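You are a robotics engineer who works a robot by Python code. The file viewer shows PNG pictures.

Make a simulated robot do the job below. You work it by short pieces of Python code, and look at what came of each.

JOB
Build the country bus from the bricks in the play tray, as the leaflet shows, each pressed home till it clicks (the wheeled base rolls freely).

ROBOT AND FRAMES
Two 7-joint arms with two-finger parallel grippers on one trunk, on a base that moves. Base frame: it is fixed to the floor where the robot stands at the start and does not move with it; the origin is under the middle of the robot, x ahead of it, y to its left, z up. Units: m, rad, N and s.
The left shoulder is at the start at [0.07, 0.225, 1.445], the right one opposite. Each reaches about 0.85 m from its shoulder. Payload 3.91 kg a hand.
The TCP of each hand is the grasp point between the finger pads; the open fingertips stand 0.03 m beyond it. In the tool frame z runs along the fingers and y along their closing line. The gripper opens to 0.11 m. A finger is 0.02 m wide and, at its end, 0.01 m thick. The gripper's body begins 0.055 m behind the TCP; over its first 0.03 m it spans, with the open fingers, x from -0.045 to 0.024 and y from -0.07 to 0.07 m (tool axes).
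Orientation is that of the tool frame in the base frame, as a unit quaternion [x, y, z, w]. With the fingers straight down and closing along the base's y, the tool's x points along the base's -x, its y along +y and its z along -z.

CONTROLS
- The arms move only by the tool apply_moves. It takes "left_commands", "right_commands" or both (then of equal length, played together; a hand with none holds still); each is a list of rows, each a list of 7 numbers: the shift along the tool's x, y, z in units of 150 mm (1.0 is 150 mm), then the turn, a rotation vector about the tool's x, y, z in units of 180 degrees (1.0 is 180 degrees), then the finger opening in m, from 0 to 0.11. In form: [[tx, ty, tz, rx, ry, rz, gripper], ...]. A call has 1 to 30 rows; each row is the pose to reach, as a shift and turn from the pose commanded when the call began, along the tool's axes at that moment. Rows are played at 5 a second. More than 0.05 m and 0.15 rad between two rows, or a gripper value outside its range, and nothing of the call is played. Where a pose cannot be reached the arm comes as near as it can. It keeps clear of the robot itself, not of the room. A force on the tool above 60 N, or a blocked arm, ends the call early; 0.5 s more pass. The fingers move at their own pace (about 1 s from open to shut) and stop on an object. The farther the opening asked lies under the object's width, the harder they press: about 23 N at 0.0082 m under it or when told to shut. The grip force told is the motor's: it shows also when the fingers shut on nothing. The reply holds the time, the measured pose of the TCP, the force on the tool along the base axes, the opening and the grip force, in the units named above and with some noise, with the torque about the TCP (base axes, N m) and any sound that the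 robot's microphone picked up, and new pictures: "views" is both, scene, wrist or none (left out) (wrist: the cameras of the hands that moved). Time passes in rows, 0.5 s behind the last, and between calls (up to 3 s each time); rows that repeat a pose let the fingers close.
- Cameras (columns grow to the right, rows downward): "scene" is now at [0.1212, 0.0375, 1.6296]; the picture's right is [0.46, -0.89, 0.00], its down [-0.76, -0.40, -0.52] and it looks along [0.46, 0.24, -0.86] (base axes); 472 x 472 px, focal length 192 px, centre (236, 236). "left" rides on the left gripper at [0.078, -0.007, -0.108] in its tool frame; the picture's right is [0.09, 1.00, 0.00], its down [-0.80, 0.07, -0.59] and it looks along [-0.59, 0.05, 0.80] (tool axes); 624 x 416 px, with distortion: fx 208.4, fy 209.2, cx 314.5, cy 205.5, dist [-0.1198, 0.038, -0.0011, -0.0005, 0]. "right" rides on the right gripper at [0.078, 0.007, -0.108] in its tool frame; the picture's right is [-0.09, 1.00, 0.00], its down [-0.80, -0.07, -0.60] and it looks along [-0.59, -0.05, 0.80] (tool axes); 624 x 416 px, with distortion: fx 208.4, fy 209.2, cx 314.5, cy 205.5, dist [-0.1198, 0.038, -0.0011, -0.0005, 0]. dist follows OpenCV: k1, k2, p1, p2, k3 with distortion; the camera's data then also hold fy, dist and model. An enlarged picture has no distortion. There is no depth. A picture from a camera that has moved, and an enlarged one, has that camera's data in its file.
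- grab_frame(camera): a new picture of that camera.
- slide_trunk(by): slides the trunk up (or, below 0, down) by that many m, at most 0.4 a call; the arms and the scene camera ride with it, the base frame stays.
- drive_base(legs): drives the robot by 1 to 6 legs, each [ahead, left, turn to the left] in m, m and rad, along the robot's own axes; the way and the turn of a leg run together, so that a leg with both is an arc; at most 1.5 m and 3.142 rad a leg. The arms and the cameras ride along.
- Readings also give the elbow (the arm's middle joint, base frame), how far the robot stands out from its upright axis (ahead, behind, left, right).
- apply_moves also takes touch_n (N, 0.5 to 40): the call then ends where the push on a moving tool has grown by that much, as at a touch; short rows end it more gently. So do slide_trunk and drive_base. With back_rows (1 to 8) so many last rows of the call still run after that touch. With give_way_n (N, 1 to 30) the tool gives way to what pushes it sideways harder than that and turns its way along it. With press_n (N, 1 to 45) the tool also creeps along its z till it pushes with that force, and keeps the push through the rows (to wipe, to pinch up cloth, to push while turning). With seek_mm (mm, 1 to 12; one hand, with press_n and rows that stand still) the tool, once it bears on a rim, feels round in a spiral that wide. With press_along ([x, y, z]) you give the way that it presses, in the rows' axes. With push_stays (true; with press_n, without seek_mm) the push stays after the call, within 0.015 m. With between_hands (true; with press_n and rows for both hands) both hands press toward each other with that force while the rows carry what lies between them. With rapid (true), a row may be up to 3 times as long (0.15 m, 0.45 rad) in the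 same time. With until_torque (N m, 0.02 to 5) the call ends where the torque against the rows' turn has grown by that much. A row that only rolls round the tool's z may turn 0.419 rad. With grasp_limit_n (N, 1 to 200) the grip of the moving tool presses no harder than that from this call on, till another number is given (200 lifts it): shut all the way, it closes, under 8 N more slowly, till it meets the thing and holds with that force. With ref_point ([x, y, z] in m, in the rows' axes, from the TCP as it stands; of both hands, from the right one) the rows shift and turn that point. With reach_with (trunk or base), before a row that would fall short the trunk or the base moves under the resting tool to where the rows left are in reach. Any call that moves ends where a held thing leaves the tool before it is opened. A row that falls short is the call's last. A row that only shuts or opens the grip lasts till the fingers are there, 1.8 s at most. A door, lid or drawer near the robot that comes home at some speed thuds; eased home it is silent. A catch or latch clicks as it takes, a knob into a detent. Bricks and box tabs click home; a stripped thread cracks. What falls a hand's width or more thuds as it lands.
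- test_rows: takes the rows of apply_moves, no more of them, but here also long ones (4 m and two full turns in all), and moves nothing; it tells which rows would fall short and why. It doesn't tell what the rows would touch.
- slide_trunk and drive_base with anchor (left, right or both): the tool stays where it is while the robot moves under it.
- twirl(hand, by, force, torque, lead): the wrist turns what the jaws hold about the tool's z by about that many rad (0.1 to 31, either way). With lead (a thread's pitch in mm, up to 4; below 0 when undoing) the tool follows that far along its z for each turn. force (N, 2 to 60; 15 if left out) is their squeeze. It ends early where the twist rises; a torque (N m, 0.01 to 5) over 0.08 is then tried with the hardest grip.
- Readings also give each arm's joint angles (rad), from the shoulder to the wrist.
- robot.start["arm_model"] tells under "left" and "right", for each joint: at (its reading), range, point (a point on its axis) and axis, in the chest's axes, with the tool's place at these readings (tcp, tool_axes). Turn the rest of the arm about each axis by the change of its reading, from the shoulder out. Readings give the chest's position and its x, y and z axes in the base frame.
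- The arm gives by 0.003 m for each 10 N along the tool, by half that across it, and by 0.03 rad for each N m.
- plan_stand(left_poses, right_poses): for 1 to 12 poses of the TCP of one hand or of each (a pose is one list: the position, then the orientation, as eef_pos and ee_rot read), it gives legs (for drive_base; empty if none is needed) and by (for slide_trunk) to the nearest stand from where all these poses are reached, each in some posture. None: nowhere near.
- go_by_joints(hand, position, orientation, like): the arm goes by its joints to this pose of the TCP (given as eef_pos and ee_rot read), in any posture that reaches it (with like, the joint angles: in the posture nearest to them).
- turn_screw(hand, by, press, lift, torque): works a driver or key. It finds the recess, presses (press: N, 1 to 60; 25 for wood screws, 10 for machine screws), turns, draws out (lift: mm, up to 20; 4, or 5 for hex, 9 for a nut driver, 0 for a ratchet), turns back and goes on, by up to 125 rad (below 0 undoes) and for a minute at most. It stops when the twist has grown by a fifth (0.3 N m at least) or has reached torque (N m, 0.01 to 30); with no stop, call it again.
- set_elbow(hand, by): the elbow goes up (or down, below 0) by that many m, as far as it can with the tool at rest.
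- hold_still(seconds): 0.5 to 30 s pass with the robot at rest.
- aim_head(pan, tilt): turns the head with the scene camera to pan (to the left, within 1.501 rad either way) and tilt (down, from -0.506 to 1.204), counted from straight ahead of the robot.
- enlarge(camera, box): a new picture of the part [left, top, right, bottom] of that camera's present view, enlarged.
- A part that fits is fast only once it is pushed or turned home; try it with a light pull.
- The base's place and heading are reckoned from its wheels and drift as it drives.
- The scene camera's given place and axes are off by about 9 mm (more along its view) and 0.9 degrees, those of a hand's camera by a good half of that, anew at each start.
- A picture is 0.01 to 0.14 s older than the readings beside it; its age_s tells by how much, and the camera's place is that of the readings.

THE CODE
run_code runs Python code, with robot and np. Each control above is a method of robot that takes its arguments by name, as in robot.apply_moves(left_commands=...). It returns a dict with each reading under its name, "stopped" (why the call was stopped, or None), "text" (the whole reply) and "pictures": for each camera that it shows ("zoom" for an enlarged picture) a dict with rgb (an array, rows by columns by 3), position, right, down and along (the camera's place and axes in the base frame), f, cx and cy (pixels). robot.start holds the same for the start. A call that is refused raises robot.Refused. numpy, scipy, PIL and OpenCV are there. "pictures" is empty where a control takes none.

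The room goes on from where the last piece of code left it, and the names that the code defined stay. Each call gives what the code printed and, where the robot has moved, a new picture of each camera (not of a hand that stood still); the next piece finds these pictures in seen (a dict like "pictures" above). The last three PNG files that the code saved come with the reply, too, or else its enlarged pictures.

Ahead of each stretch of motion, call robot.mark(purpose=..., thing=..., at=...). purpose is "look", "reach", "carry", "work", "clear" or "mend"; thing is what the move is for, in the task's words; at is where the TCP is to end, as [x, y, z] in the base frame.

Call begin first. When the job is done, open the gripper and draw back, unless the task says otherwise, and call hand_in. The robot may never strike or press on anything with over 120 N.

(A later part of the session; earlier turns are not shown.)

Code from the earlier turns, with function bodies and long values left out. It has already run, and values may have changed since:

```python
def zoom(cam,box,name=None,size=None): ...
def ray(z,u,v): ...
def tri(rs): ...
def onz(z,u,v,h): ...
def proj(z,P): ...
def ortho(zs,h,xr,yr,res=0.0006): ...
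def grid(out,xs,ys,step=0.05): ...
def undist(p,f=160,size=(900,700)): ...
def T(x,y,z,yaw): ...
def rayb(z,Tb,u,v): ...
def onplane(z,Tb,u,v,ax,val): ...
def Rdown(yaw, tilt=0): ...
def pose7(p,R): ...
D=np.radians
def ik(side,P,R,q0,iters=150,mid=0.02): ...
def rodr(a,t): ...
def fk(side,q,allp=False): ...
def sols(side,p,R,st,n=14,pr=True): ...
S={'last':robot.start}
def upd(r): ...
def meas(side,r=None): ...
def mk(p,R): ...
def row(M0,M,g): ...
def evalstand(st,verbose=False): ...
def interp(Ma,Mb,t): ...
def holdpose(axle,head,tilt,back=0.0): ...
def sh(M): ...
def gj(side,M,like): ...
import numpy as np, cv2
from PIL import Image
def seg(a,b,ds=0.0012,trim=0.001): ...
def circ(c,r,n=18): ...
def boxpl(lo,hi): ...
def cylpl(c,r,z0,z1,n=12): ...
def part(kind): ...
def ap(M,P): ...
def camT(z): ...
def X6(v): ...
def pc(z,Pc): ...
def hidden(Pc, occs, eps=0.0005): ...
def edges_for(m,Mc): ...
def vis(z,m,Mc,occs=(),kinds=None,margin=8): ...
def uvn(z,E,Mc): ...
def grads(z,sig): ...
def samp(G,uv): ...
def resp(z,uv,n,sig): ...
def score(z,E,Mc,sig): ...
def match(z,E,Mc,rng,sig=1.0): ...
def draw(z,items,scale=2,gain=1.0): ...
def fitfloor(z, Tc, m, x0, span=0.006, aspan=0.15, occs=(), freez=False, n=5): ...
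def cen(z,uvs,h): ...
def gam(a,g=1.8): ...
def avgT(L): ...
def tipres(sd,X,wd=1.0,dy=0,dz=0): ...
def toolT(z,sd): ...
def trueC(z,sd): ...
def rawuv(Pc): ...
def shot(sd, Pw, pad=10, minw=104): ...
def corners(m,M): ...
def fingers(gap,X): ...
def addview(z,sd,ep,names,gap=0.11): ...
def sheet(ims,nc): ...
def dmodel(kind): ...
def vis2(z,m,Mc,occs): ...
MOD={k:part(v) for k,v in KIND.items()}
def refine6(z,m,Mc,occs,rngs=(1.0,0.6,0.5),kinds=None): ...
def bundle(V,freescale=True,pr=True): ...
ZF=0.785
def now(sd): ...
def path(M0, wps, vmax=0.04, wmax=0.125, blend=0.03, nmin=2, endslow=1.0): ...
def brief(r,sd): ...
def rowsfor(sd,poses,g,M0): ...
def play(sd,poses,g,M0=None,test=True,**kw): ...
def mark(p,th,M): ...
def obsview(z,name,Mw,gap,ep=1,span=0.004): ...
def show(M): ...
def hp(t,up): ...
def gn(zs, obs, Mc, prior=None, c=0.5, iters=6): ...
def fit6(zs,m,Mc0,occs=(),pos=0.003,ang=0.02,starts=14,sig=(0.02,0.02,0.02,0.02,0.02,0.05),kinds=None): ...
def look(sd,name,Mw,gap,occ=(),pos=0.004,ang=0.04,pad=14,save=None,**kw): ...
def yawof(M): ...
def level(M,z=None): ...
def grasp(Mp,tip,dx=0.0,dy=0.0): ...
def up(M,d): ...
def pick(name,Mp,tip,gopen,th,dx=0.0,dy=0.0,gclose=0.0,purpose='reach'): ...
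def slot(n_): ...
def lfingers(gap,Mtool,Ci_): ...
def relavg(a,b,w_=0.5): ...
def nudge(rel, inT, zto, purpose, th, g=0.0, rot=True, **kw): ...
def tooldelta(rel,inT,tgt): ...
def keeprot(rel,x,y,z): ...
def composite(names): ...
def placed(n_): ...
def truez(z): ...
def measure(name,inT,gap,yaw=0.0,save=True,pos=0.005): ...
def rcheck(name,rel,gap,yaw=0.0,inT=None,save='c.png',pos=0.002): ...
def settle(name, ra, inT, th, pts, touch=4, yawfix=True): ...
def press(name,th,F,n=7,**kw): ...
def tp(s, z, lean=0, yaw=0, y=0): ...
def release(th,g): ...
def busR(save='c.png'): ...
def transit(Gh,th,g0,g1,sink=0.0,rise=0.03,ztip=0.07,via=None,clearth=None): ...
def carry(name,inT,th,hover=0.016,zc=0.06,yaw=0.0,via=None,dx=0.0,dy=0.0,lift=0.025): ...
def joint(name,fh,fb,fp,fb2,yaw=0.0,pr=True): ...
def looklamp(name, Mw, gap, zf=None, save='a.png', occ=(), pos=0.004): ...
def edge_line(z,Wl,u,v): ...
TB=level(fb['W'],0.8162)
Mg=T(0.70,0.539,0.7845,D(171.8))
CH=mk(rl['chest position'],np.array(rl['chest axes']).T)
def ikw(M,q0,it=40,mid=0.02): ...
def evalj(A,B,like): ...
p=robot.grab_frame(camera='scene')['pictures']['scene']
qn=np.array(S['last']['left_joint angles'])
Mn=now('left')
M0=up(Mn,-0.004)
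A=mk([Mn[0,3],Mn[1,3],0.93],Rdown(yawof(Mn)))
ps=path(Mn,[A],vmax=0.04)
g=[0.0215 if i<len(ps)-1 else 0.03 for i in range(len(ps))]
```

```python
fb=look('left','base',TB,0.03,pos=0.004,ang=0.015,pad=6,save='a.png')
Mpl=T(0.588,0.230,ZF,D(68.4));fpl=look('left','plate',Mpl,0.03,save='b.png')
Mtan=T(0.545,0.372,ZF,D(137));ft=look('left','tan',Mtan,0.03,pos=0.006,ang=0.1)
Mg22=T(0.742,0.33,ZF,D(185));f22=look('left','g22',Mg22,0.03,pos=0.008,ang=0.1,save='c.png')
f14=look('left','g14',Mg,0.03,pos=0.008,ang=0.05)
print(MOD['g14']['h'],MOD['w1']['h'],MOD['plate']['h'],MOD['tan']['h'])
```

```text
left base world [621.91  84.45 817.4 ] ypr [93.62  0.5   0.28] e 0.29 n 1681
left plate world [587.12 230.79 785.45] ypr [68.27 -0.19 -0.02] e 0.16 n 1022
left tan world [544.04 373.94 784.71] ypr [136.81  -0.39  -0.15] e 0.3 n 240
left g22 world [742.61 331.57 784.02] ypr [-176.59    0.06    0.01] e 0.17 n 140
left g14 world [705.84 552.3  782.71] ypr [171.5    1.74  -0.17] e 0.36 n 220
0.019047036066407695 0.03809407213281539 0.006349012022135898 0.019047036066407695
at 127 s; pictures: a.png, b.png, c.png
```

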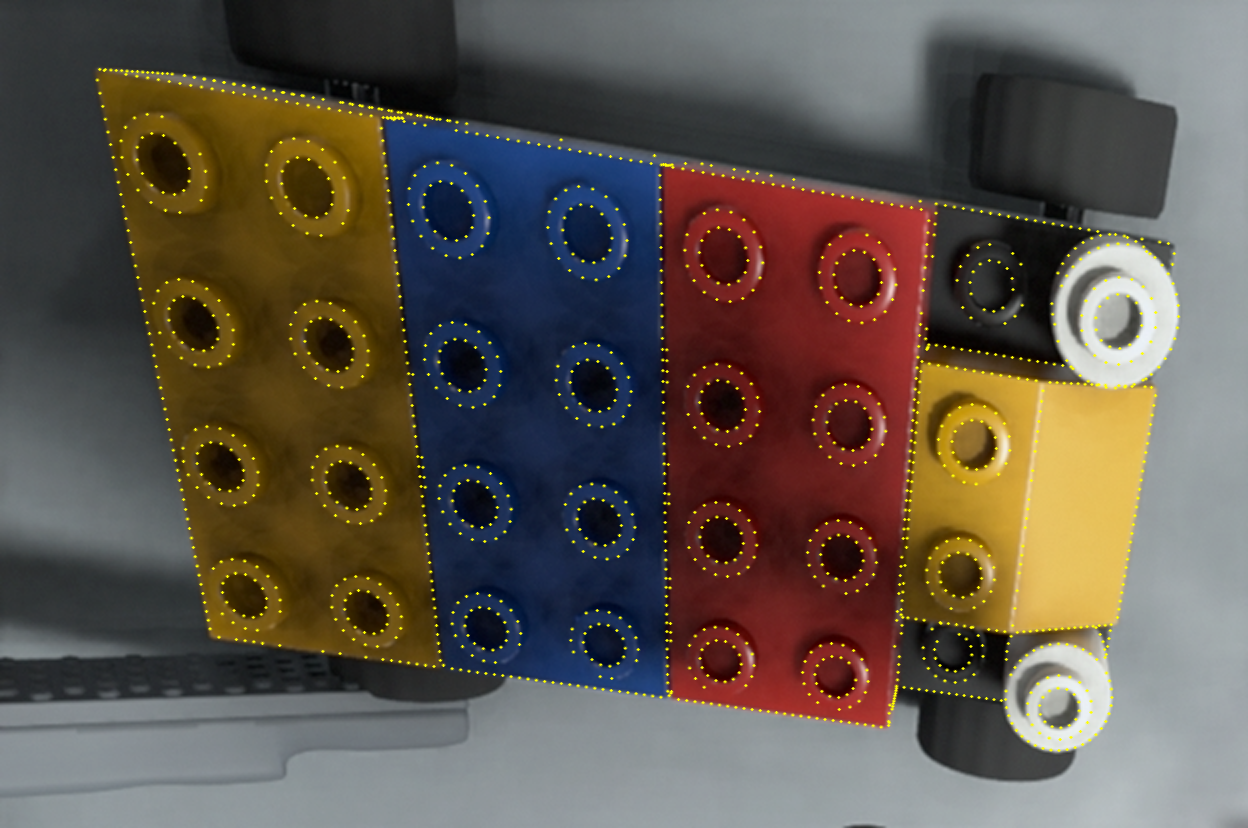

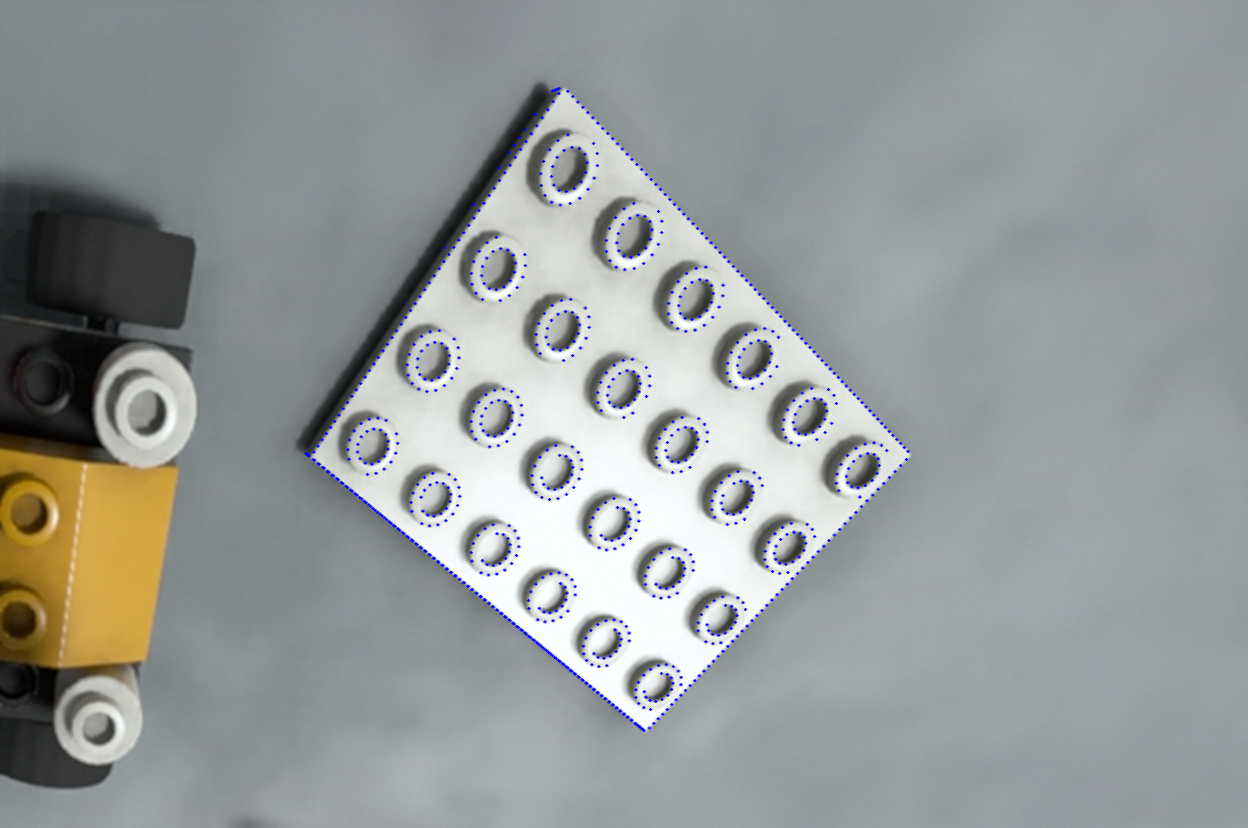

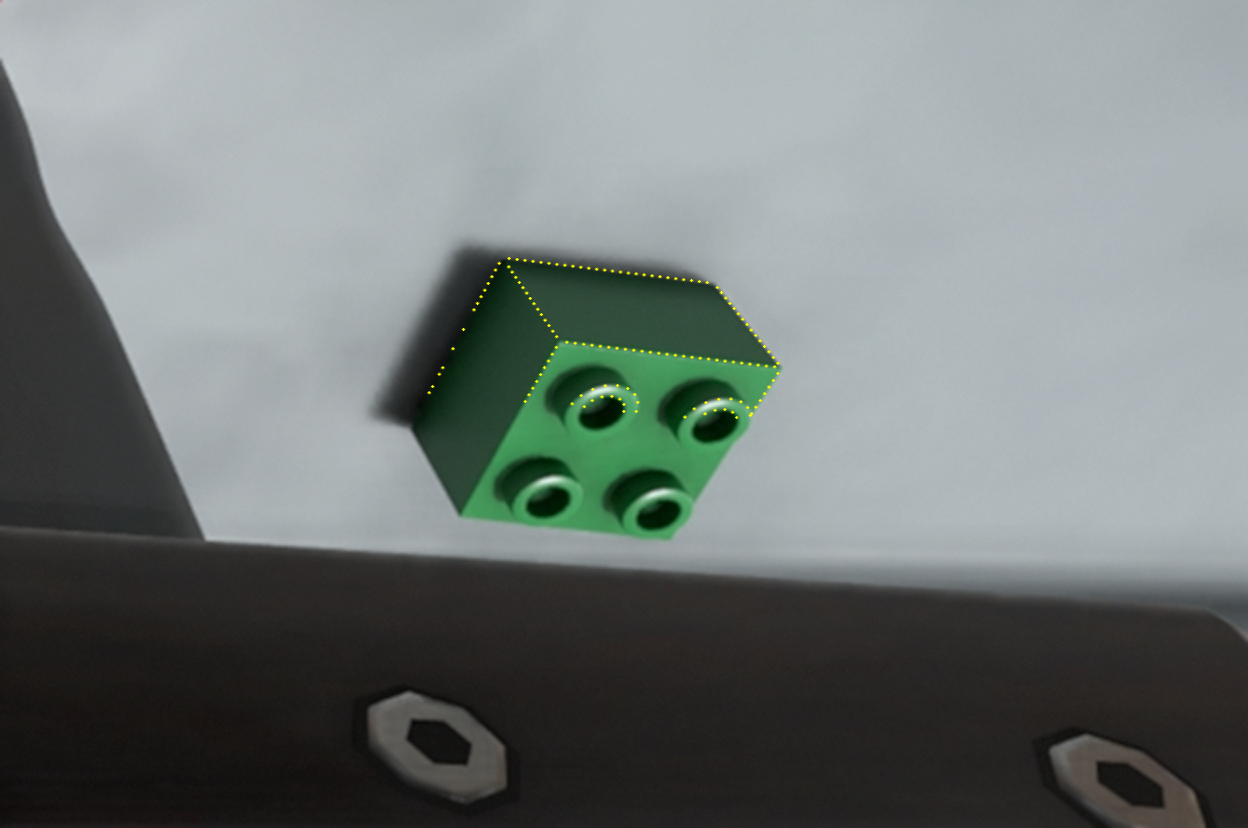

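```python
TB=level(fb['W'],0.8165);Mpl=level(fpl['W'],ZF);Mtan=level(ft['W'],ZF);Mg22=level(f22['W'],ZF)
Mg=T(0.702,0.545,ZF,D(171.7))
qn=np.array(S['last']['left_joint angles']);A=now('left')
B=mk([0.62,0.48,0.945],Rdown(D(172)))
o=evalj(A,B,[1.02,1.5,-1.53,1.55,-1.08,0,1.47]);print(np.round(o[1],2),np.round(o[2:],4))
Gh=grasp(Mg,0.04)
if o[4]>0.04 and o[5]>0.87:
    mark('reach','green 1x4 brick',Gh)
    try:
        r=gj('left',B,o[1]);brief(r,'left')
    except robot.Refused as e: print('refused',e)
```

```text
[ 0.97  1.47 -1.46  1.53 -1.1  -0.04  1.48] [0.     0.     0.0541 0.8874 0.1574 0.012 ]
time: 131.0 | stopped: None
   left [0.6199, 0.4794, 0.9436] F [0.0, 0.5, -0.1] T [0.0, 0.01, 0.0] gap 0.0295 grip 0.0 ('q', [0.723, 1.48, -1.197, 1.559, -1.11, -0.059, 1.482])
   right [0.6263, 0.0129, 0.8125] F [-0.5, 0.2, 0.0] T [0.02, -0.05, -0.02] gap 0.0893 grip 21.5
at 131 s; pictures: scene, left
```

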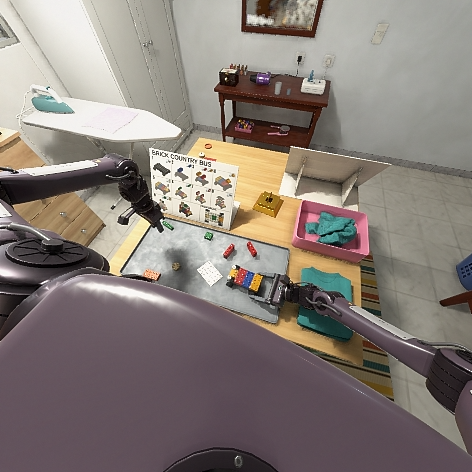

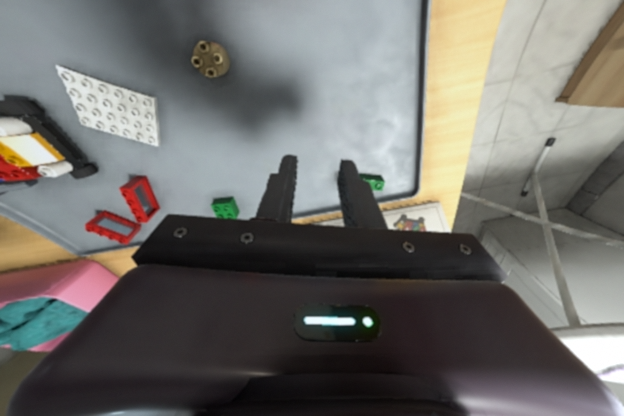

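```python
Mn=now('left');Gh=grasp(Mg,0.036)
ps=path(Mn,[interp(Mn,up(Gh,0.035),0.9),Gh],vmax=0.042,blend=0.03,endslow=1.3)
print(len(ps))
t=robot.test_rows(left_commands=rowsfor('left',ps+[grasp(Mg,0.007)],0.076,Mn));print(t['text'][:600])
if 'short' not in t['text']:
    mark('reach','green 1x4 brick',Gh)
    r=play('left',ps,0.076,Mn)
    f=look('left','g14',Mg,0.076,pos=0.007,ang=0.04,save='a.png')
```

```text
7
every row is in reach
time: 132.8 | left joints allow a turn about the tool's z of: [4.712, -6.283] | stopped: None
   left [0.7024, 0.5455, 0.8521] F [0.2, 0.1, -1.1] T [-0.01, -0.02, 0.03] gap 0.0764 grip 0.1 ('q', [0.867, 0.939, -1.272, 0.574, -1.089, 0.016, 0.998])
   right [0.6269, 0.0147, 0.8118] F [0.5, 0.8, 0.3] T [-0.03, -0.02, 0.01] gap 0.0893 grip 22.1 
left g14 world [702.28 540.68 784.13] ypr [171.48  -0.23  -0.03] e 0.38 n 335
at 133 s; pictures: scene, left, a.png
```

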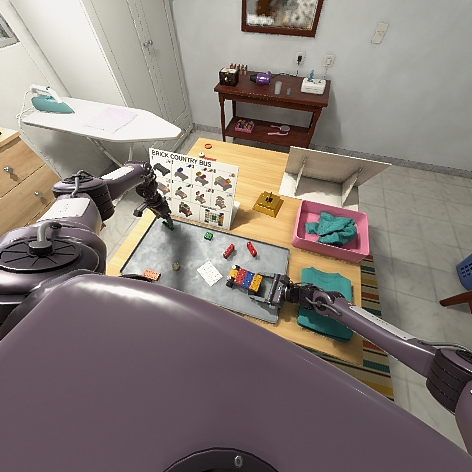

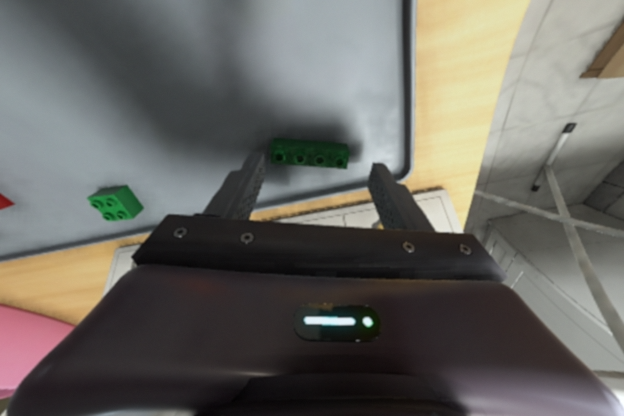

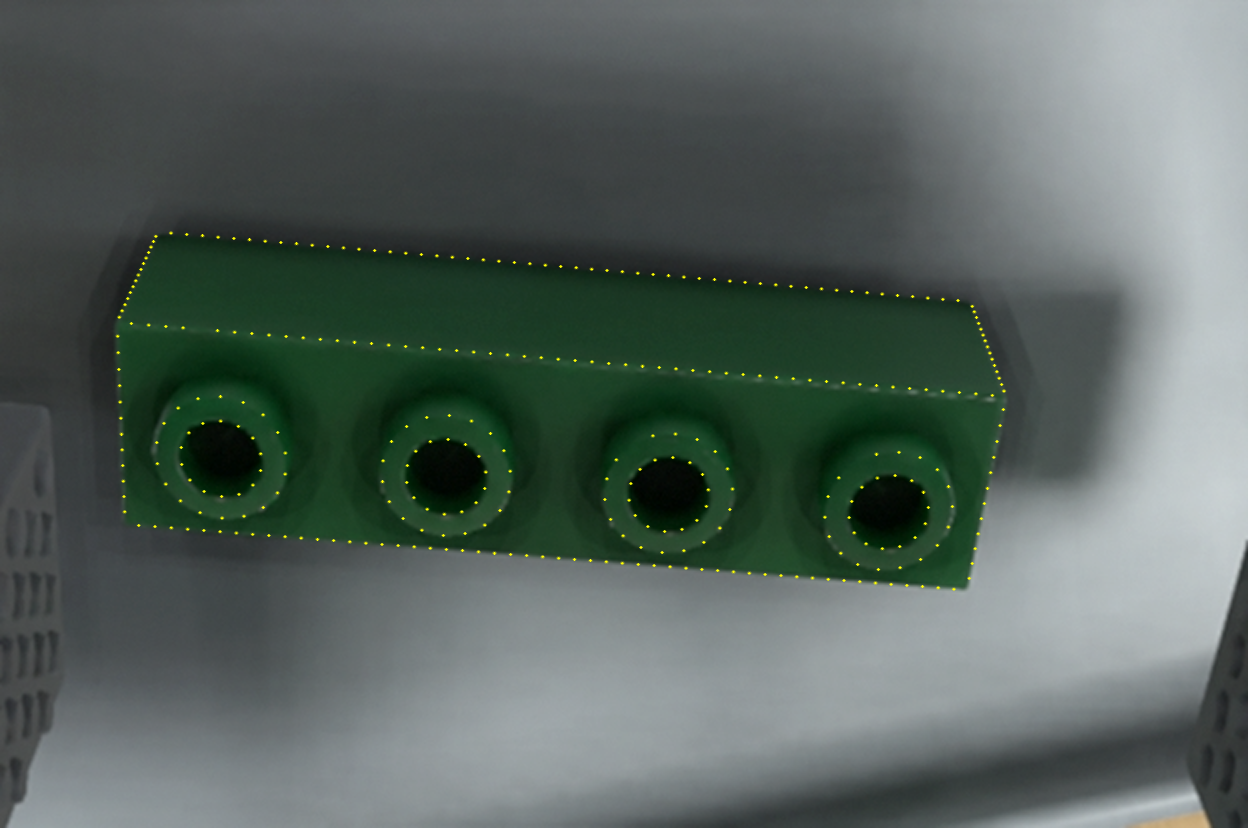

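```python
Mg=level(f['W'],ZF);G=grasp(Mg,0.007)
qn=np.array(S['last']['left_joint angles'])
print([k for k in S['last'].keys()])
print(S['last'].get('chest_position'), CH)
print(ikw(now('left'),qn,25,0)[:2]);print(ikw(G,qn,40,0)[:2])
print(robot.test_rows(left_commands=rowsfor('left',[G],0.074,now('left')))['text'])
```

```text
['stopped', 'text', 'time', 'left_eef_pos', 'left_ee_rot', 'left_ft_force', 'left_torque', 'left_finger_gap', 'left_gripper_force', 'left_joint angles', 'left_elbow', 'right_eef_pos', 'right_ee_rot', 'right_ft_force', 'right_torque', 'right_finger_gap', 'right_gripper_force', 'right_joint angles', 'right_elbow', 'trunk travel left (down, up)', 'robot x, y, heading', 'stands out', 'chest position', 'chest axes', 'head pan, tilt', 'pictures', 'arm_model', "right joints allow a turn about the tool's z of", 'left_mean force', 'right_mean force', "left joints allow a turn about the tool's z of", 'stopped in row 4 (left hand)', 'heard', 'stopped in row 7 (left hand)', 'stopped in row 10 (left hand)', 'stopped in row 5 (left hand)', 'stopped in row 3 (left hand)', 'stopped in row 8 (left hand)']
None [[ 0.9999 -0.0014 -0.0132  0.2575]
 [ 0.0014  1.     -0.0005 -0.0397]
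 [ 0.0132  0.0004  0.9999  1.364 ]
 [ 0.      0.      0.      1.    ]]
(array([ 0.9073,  0.8714, -1.3073,  0.4336, -1.1014,  0.0512,  0.9395]), np.float64(1.056562328033168e-15))
(array([ 0.9306,  0.6903, -1.6251,  0.1746, -0.9933,  0.3394,  1.0197]), np.float64(5.663658139760696e-13))
every row is in reach
at 133 s; pictures: scene
```

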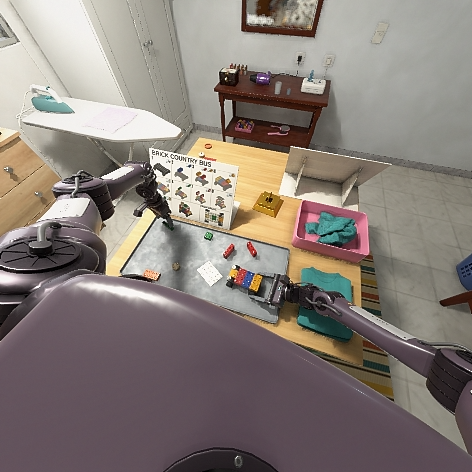

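```python
print(S['last']['chest position'],S['last']['chest axes'],S['last']['trunk travel left (down, up)'])
ax=np.array(S['last']['chest axes']).reshape(3,3);print(ax)
CH2=mk(S['last']['chest position'],ax.T)
CH=CH2;CHi=np.linalg.inv(CH)
P,RR=fk('left',qn);print(show(CH@mk(P,RR)),show(now('left')))
off=(CH@mk(P,RR))[:3,3]-now('left')[:3,3]
G2=G.copy();G2[:3,3]+=off
print(ikw(G2,qn,40,0)[:2])
print(robot.start['arm_model']['left'])
```

```text
[0.2609, -0.0361, 1.3668] [[0.9999, 0.0014, 0.0111], [-0.0014, 1.0, -0.0018], [-0.0111, 0.0018, 0.9999]] [-0.859, 0.081]
[[ 0.9999  0.0014  0.0111]
 [-0.0014  1.     -0.0018]
 [-0.0111  0.0018  0.9999]]
[700.63 543.77 854.63] ypr [171.43   0.21 179.78] [702.24 546.61 852.69] ypr [171.43  -0.1  179.82]
(array([ 0.8687,  0.7988, -1.3232,  0.3484, -1.0424,  0.0855,  0.9334]), np.float64(2.2540052461390473e-16))
{'at': [-0.78086, 2.25235, 0.17, 2.07258, -0.72885, 0.10175, 2.45655], 'range': [[-1.15192, 2.96706], [-0.40143, 2.56563], [-2.56563, 2.56563], [0.03491, 2.51327], [-1.46608, 1.46608], [-2.00713, 2.00713], [-3.00197, 3.00197]], 'point': [[0.0656, 0.1525, 0.0007], [0.0656, 0.2225, 0.0008], [0.1054, 0.2923, 0.0413], [0.2141, 0.4531, 0.1239], [0.3674, 0.333, -0.0852], [0.3737, 0.338, -0.1597], [0.3739, 0.3381, -0.2147]], 'axis': [[0.0, -1.0, -0.0018], [0.7125, 0.0012, -0.7017], [-0.442, -0.7758, -0.4502], [-0.4166, 0.622, -0.663], [-0.7696, -0.6295, -0.107], [-0.633, 0.7742, -0.0011], [-0.0049, -0.0026, 1.0]], 'slides': [False, False, False, False, False, False, False], 'tcp': [0.3746, 0.3385, -0.3497], 'tool_axes': [[-1.0, -0.0003, -0.0049], [-0.0004, 1.0, 0.0026], [0.0049, 0.0026, -1.0]], 'P': array([[ 0.0656,  0.1525,  0.0007],
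       [ 0.0656,  0.2225,  0.0008],
       [ 0.1054,  0.2923,  0.0413],
       [ 0.2141,  0.4531,  0.1239],
       [ 0.3674,  0.333 , -0.0852],
       [ 0.3737,  0.338 , -0.1597],
       [ 0.3739,  0.3381, -0.2147]]), 'A': array([[ 0.    , -1.    , -0.0018],
       [ 0.7125,  0.0012, -0.7017],
       [-0.442 , -0.7758, -0.4502],
       [-0.4166,  0.622 , -0.663 ],
       [-0.7696, -0.6295, -0.107 ],
       [-0.633 ,  0.7742, -0.0011],
       [-0.0049, -0.0026,  1.    ]])}
at 133 s; pictures: none, as the robot has not moved
```

```python
r,G=pick('g14',Mg,0.007,0.075,'green 1x4 brick')
print(r['left_elbow'])
Mt=now('left');print(show(Mt),show(G))
fh=look('left','g14',Mg,0.062,pos=0.002,ang=0.02,save='a.png');inT=fh['inT'];print(show(inT))
```

```text
time: 134.6 | left joints allow a turn about the tool's z of: [4.712, -6.109] | stopped: None
   left [0.703, 0.5408, 0.8223] F [0.5, 0.9, -1.2] T [0.01, -0.01, 0.0] gap 0.0753 grip 0.0 ('q', [0.859, 0.822, -1.307, 0.389, -1.031, 0.073, 0.953])
   right [0.6269, 0.0147, 0.8118] F [0.3, 0.4, -0.4] T [-0.03, -0.01, -0.03] gap 0.0893 grip 21.7 
time: 135.8 | left joints allow a turn about the tool's z of: [4.712, -6.109] | stopped: None
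   left [0.7049, 0.541, 0.8206] F [0.1, 0.3, 1.5] T [0.04, 0.0, 0.02] gap 0.0625 grip 22.8 ('q', [0.857, 0.82, -1.307, 0.387, -1.03, 0.075, 0.949])
   right [0.6269, 0.0147, 0.8117] F [-0.1, -0.4, 0.7] T [-0.02, 0.02, 0.01] gap 0.0893 grip 21.8 
[0.5163, 0.3948, 1.2251]
[703.22 540.73 820.77] ypr [171.71   0.47 179.77] [702.28 540.68 822.  ] ypr [171.48   0.   180.  ]
left g14 world [702.01 541.27 783.76] ypr [171.51  -0.15  -0.06] e 0.36 n 282
[ 1.58  0.21 37.  ] ypr [   0.21    0.62 -179.83]
at 136 s; pictures: scene, left, a.png
```

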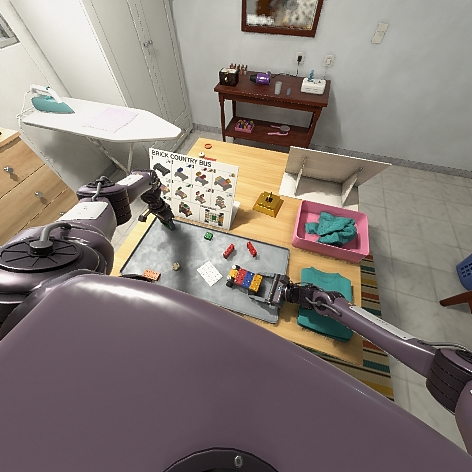

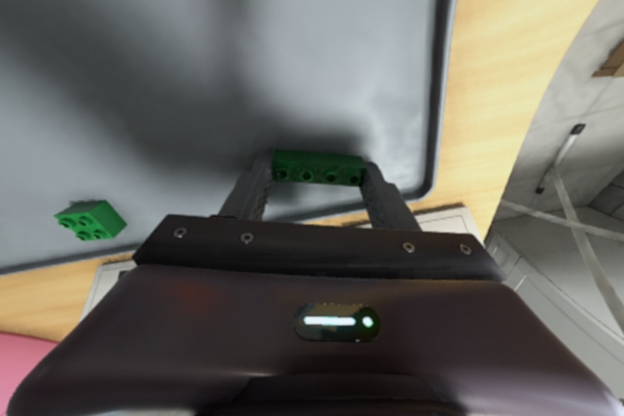

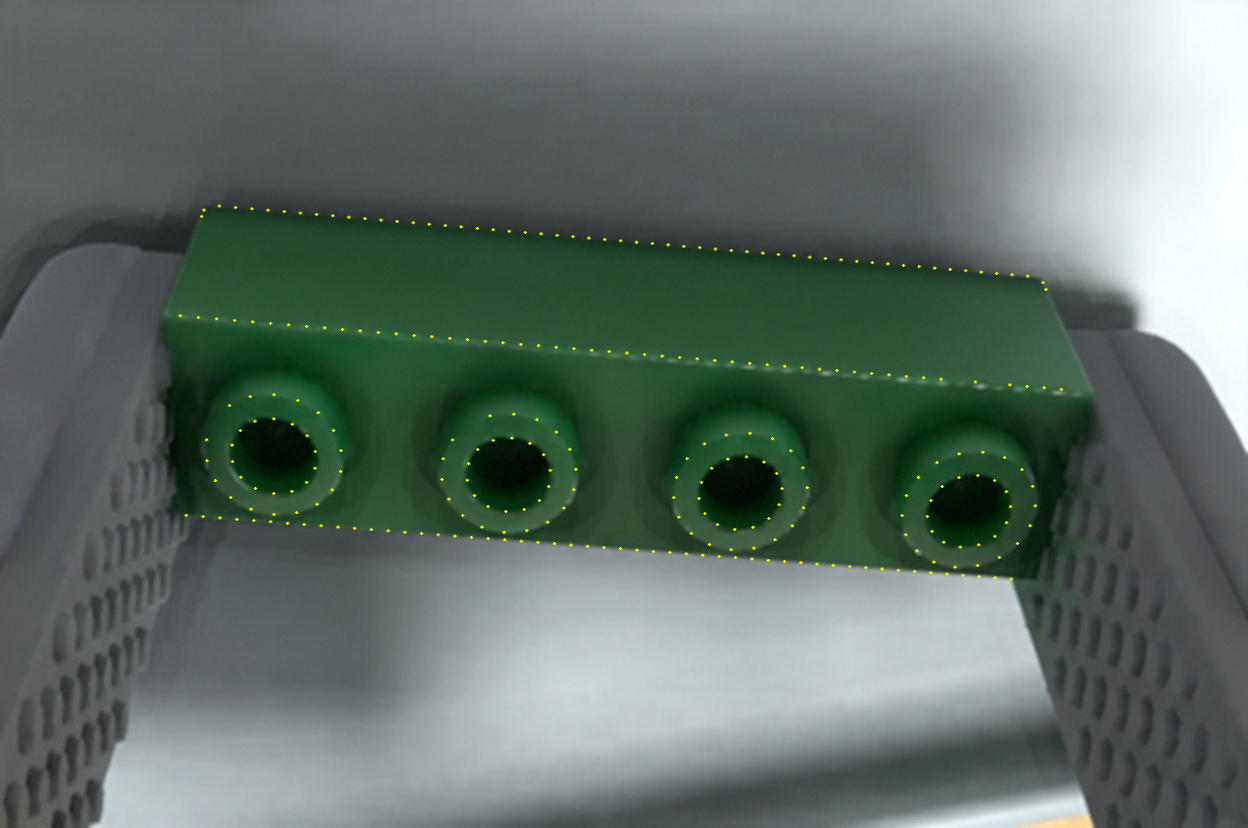

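```python
r,Gt=carry('g14',inT,'green 1x4 brick',hover=0.017,zc=0.085)
if r and not r['stopped']:
    fh,fb,rel=measure('g14',inT,0.0625)
    rr,fp,fb2=rcheck('g14',rel,0.0625,inT=fh['inT'])
    ra,inT2=joint('g14',fh,fb,fp,fb2)
```

```text
time: 139.8 | left joints allow a turn about the tool's z of: [4.538, -1.92] | stopped: None
   left [0.6248, 0.0568, 0.8923] F [-1.0, 0.0, -0.9] T [0.01, 0.01, 0.0] gap 0.0625 grip 22.8 ('q', [1.056, 0.56, -1.684, 1.738, -1.237, -0.471, 1.182])
   right [0.6268, 0.0142, 0.8125] F [0.3, 0.2, 0.4] T [-0.03, -0.02, 0.02] gap 0.0893 grip 21.5 
left g14 world [624.86  59.04 855.69] ypr [93.48  0.37  0.37] e 0.26 n 281
left base world [623.8   82.74 816.65] ypr [93.38  0.46 -0.14] e 0.29 n 1303
in hand [ 1.58  0.1  36.91] ypr [   0.19    0.32 -179.82] 
rel to slot [-0.03  0.24 19.65] ypr [ 0.1  -0.09  0.51]
right cam: rel [ 0.67  0.41 19.32] ypr [ 0.28 -0.43  0.73] e 0.26 0.23 747 256 base moved [-0.03 -0.08  0.05] ypr [-0.04  0.29 -0.05]
JOINT rel [ 0.06  0.27 19.66] ypr [ 0.06 -0.2   0.57] | inT [ 1.66  0.07 36.84] ypr [   0.24    0.45 -179.74] | med 0.29
at 140 s; pictures: scene, left, a.png, b.png, c.png
```

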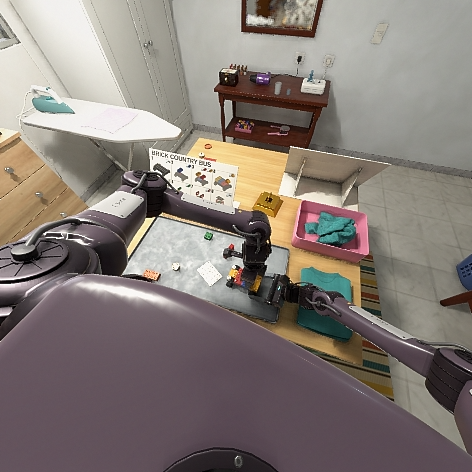

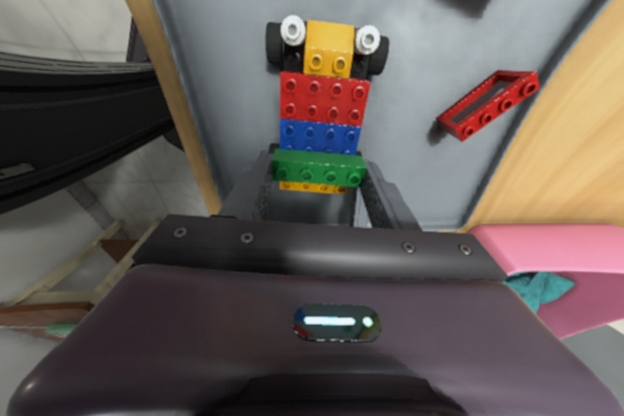

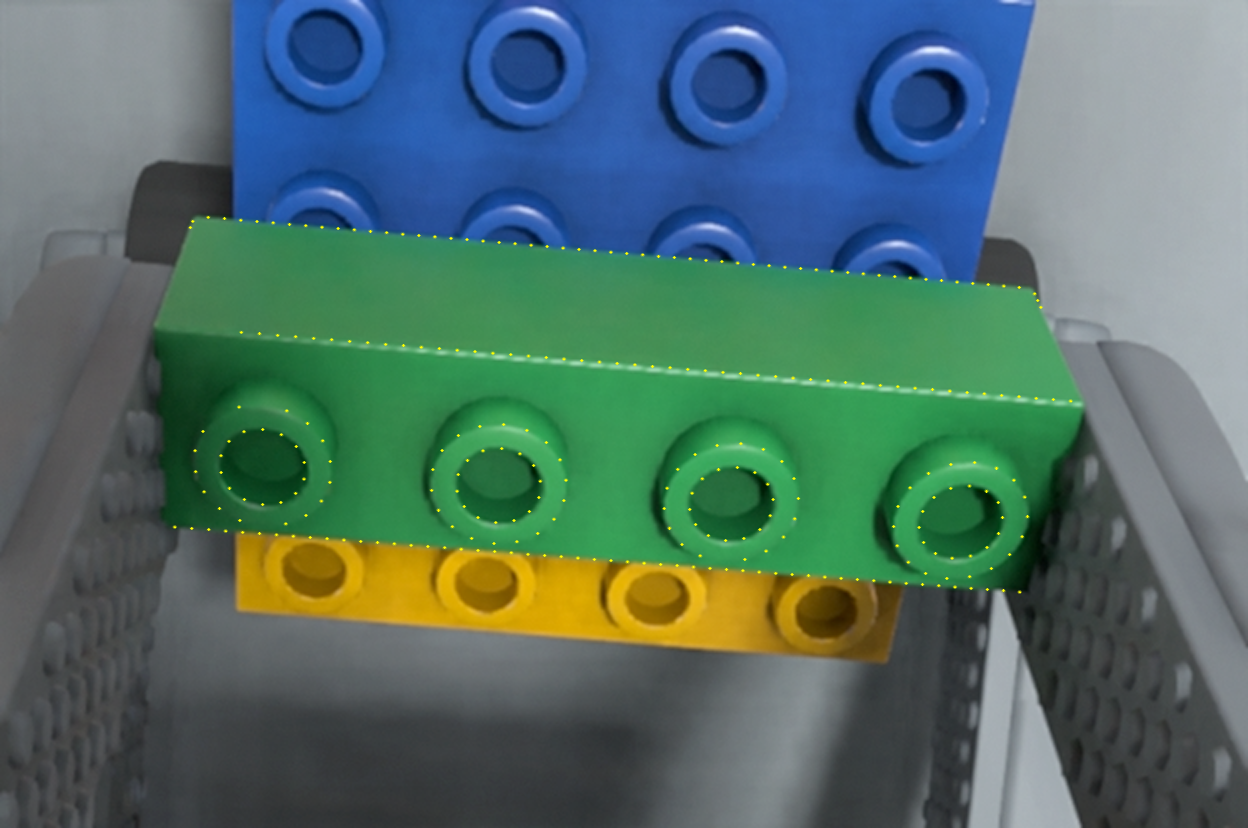

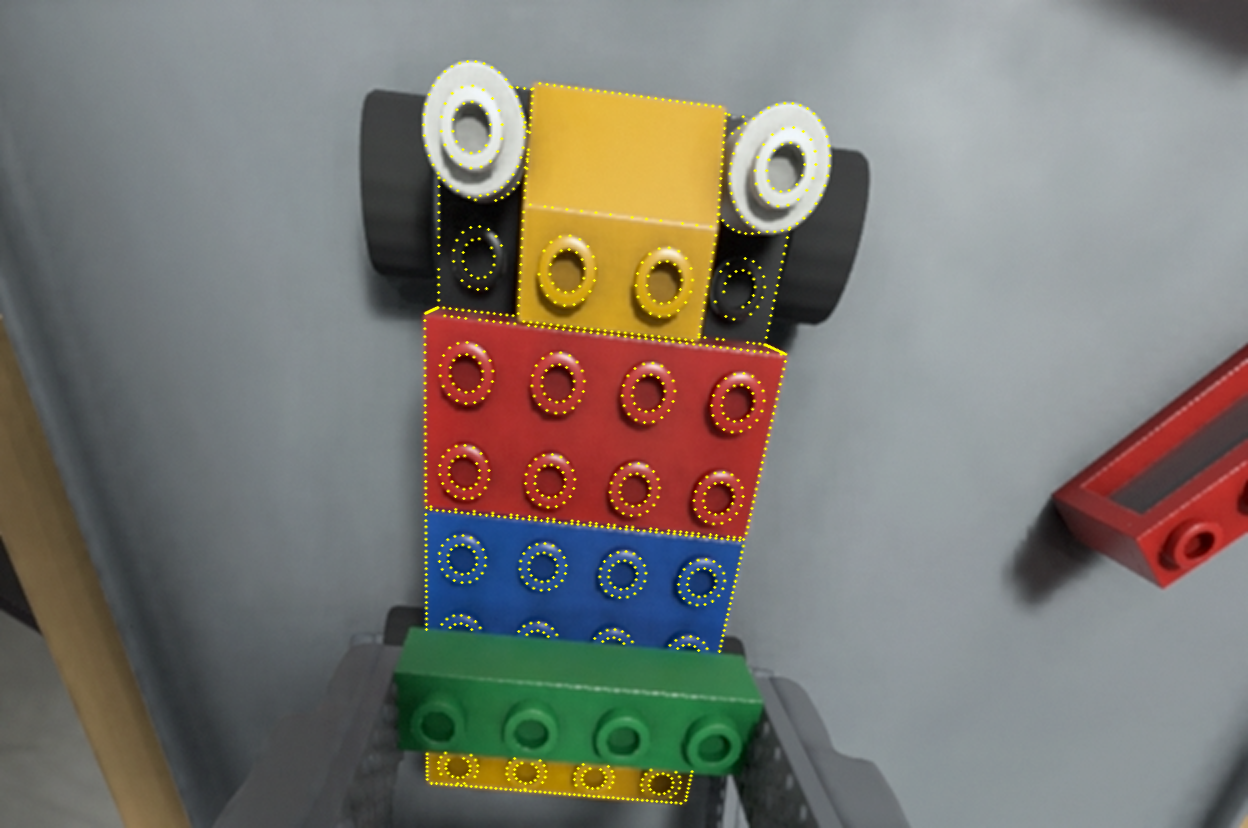

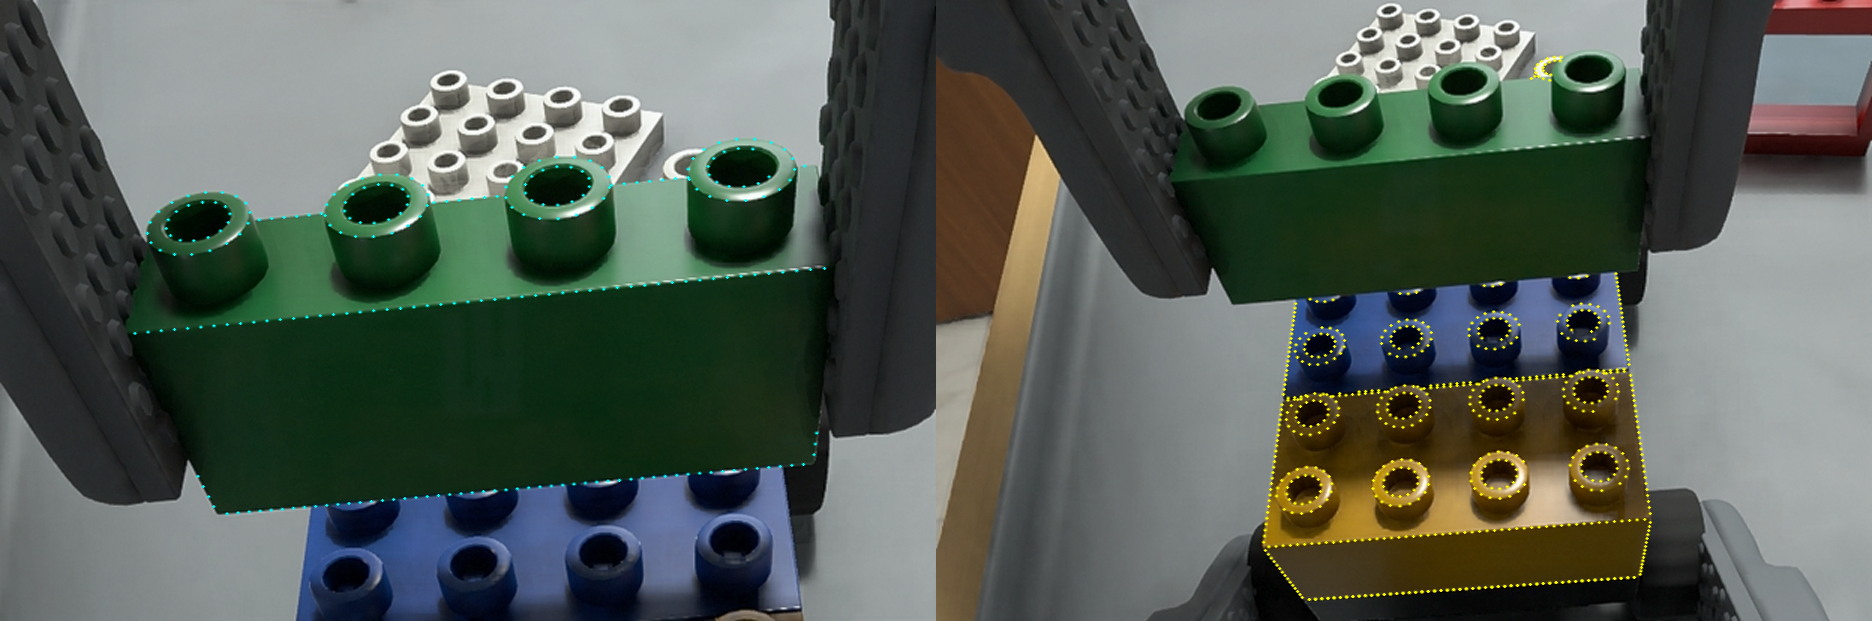

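```python
r=settle('g14',ra,inT2,'green 1x4 brick',[(0.0002,0,0.013),(0.0002,0,0.008),(0.0002,0,0.005),(0.0002,0,0.003),(0.0002,0,0.001),(0.0002,0,-0.002)],touch=3.5)
TB=level(fb['W'],0.8165)
fh,fb,rel=measure('g14',inT2,0.0625,save=False,pos=0.003)
rr,fp,fb2=rcheck('g14',rel,0.0625,inT=fh['inT'])
ra,inT2=joint('g14',fh,fb,fp,fb2)
```

```text
time: 141.6 | left joints allow a turn about the tool's z of: [4.538, -1.92] | stopped in row 6 (left hand): the force on the tool changed by as much as was asked; the commanded pose now lies on the row's line, as far along as the tool got | stopped: stopped in row 6 (left hand): the force on the tool changed by as much as was asked; the commanded pose now lies on the row's line, as far along as the tool got
   left [0.6243, 0.0581, 0.8757] F [1.4, -0.6, -1.2] T [-0.02, -0.01, 0.04] gap 0.0625 grip 23.0 ('q', [1.026, 0.559, -1.698, 1.71, -1.183, -0.501, 1.145])
   right [0.6267, 0.0144, 0.8126] F [-1.4, -0.8, 0.3] T [-0.01, -0.03, -0.01] gap 0.0893 grip 22.0 
left g14 world [624.21  57.64 838.4 ] ypr [93.61  0.76 -0.37] e 0.21 n 283
left base world [622.77  81.58 816.2 ] ypr [93.65  0.6  -0.11] e 0.31 n 1306
in hand [ 1.55  0.1  36.91] ypr [   0.21    0.22 -179.77] 
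rel to slot [-0.22  0.05  2.75] ypr [-0.04  0.16 -0.25]
right cam: rel [ 0.09 -0.01  2.66] ypr [-0.15 -0.02 -0.22] e 0.29 0.26 944 255 base moved [ 0.06 -0.02 -0.08] ypr [-0.01  0.4   0.04]
JOINT rel [-0.14  0.01  2.81] ypr [-0.05  0.1  -0.19] | inT [ 1.62  0.1  36.8 ] ypr [   0.24    0.28 -179.75] | med 0.3
at 142 s; pictures: scene, left, c.png
```

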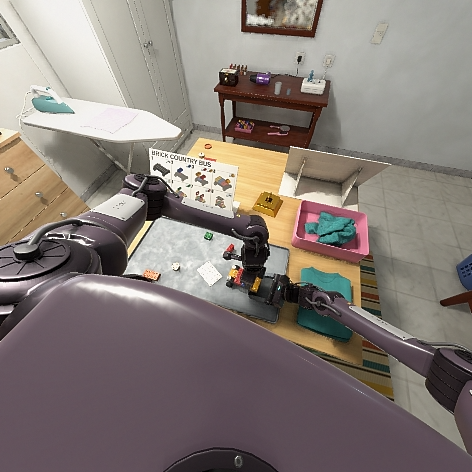

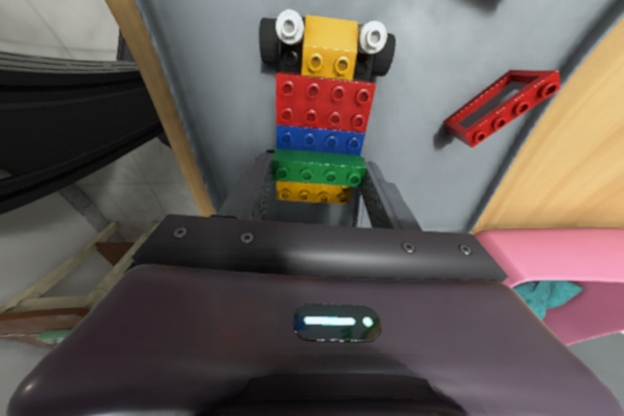

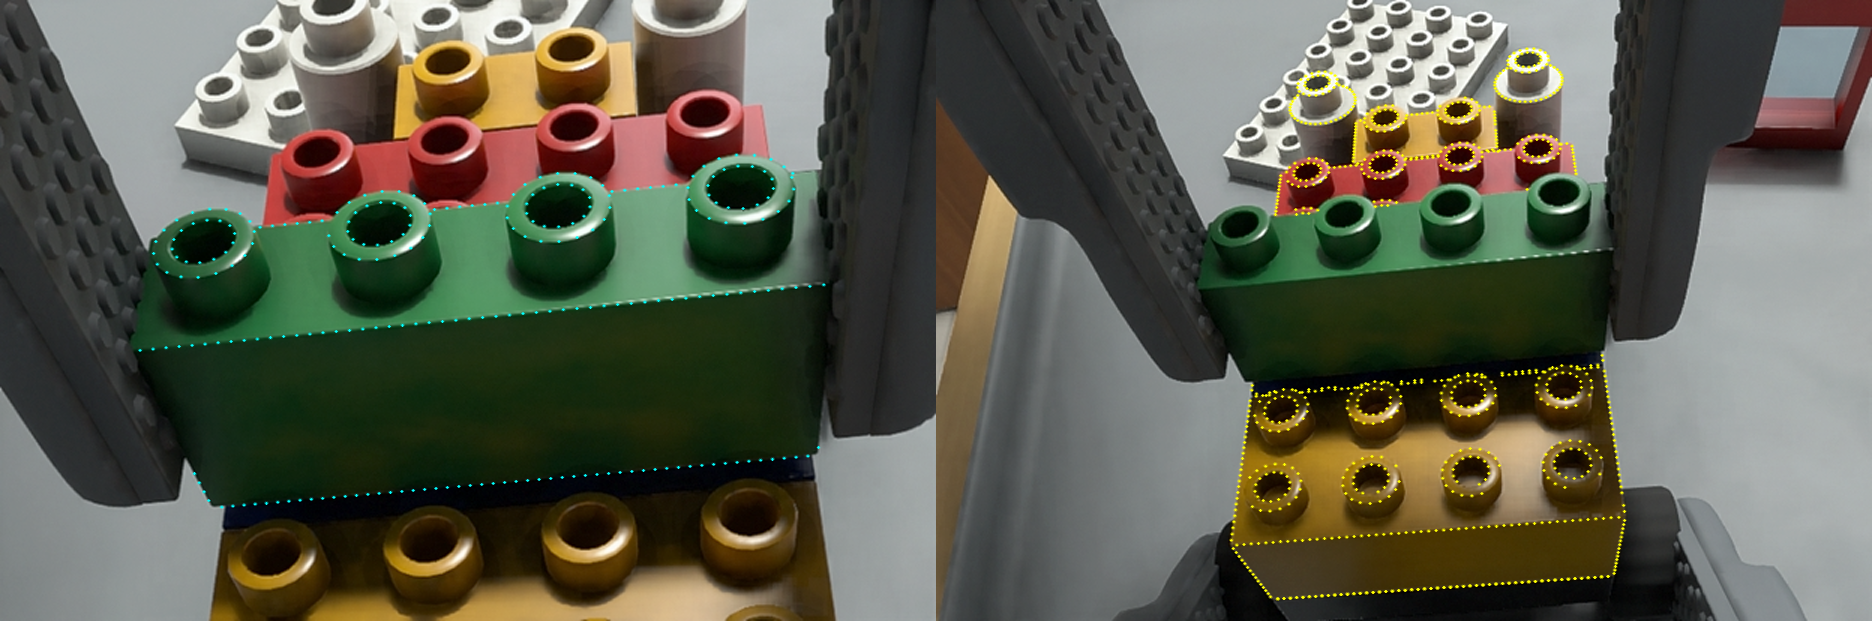

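```python
r=press('g14','green 1x4 brick',22,7)
fh,fb,rel=measure('g14',inT2,0.0625,save=False,pos=0.003)
rr,fp,fb2=rcheck('g14',rel,0.0625,inT=fh['inT'])
ra,inT3=joint('g14',fh,fb,fp,fb2)
```

```text
time: 143.3 | left joints allow a turn about the tool's z of: [4.538, -2.094] | heard: click | stopped: None
   left [0.6226, 0.0553, 0.8725] F [-2.0, 3.1, 21.9] T [0.1, 0.1, 0.06] gap 0.0625 grip 23.3 ('q', [1.019, 0.55, -1.7, 1.691, -1.176, -0.499, 1.131])
   right [0.6265, 0.0137, 0.8102] F [1.5, -1.3, -0.2] T [-0.11, 0.02, -0.02] gap 0.0893 grip 22.0 
left g14 world [624.58  57.65 836.32] ypr [93.49  0.69 -0.2 ] e 0.22 n 285
left base world [623.15  81.81 816.95] ypr [93.6   0.03 -0.05] e 0.31 n 1317
in hand [ 1.57  0.05 36.7 ] ypr [   0.21    0.24 -179.68] 
rel to slot [-0.21  0.07  0.16] ypr [-0.11  0.66 -0.14]
right cam: rel [ 0.12  0.03 -0.14] ypr [-0.16  0.46 -0.11] e 0.27 0.34 1024 261 base moved [-0.25 -0.05  0.64] ypr [-0.01 -0.36  0.04]
JOINT rel [-0.18  0.02  0.1 ] ypr [-0.1   0.56 -0.09] | inT [ 1.59  0.07 36.72] ypr [   0.21    0.33 -179.69] | med 0.29
at 143 s; pictures: scene, left, c.png
```

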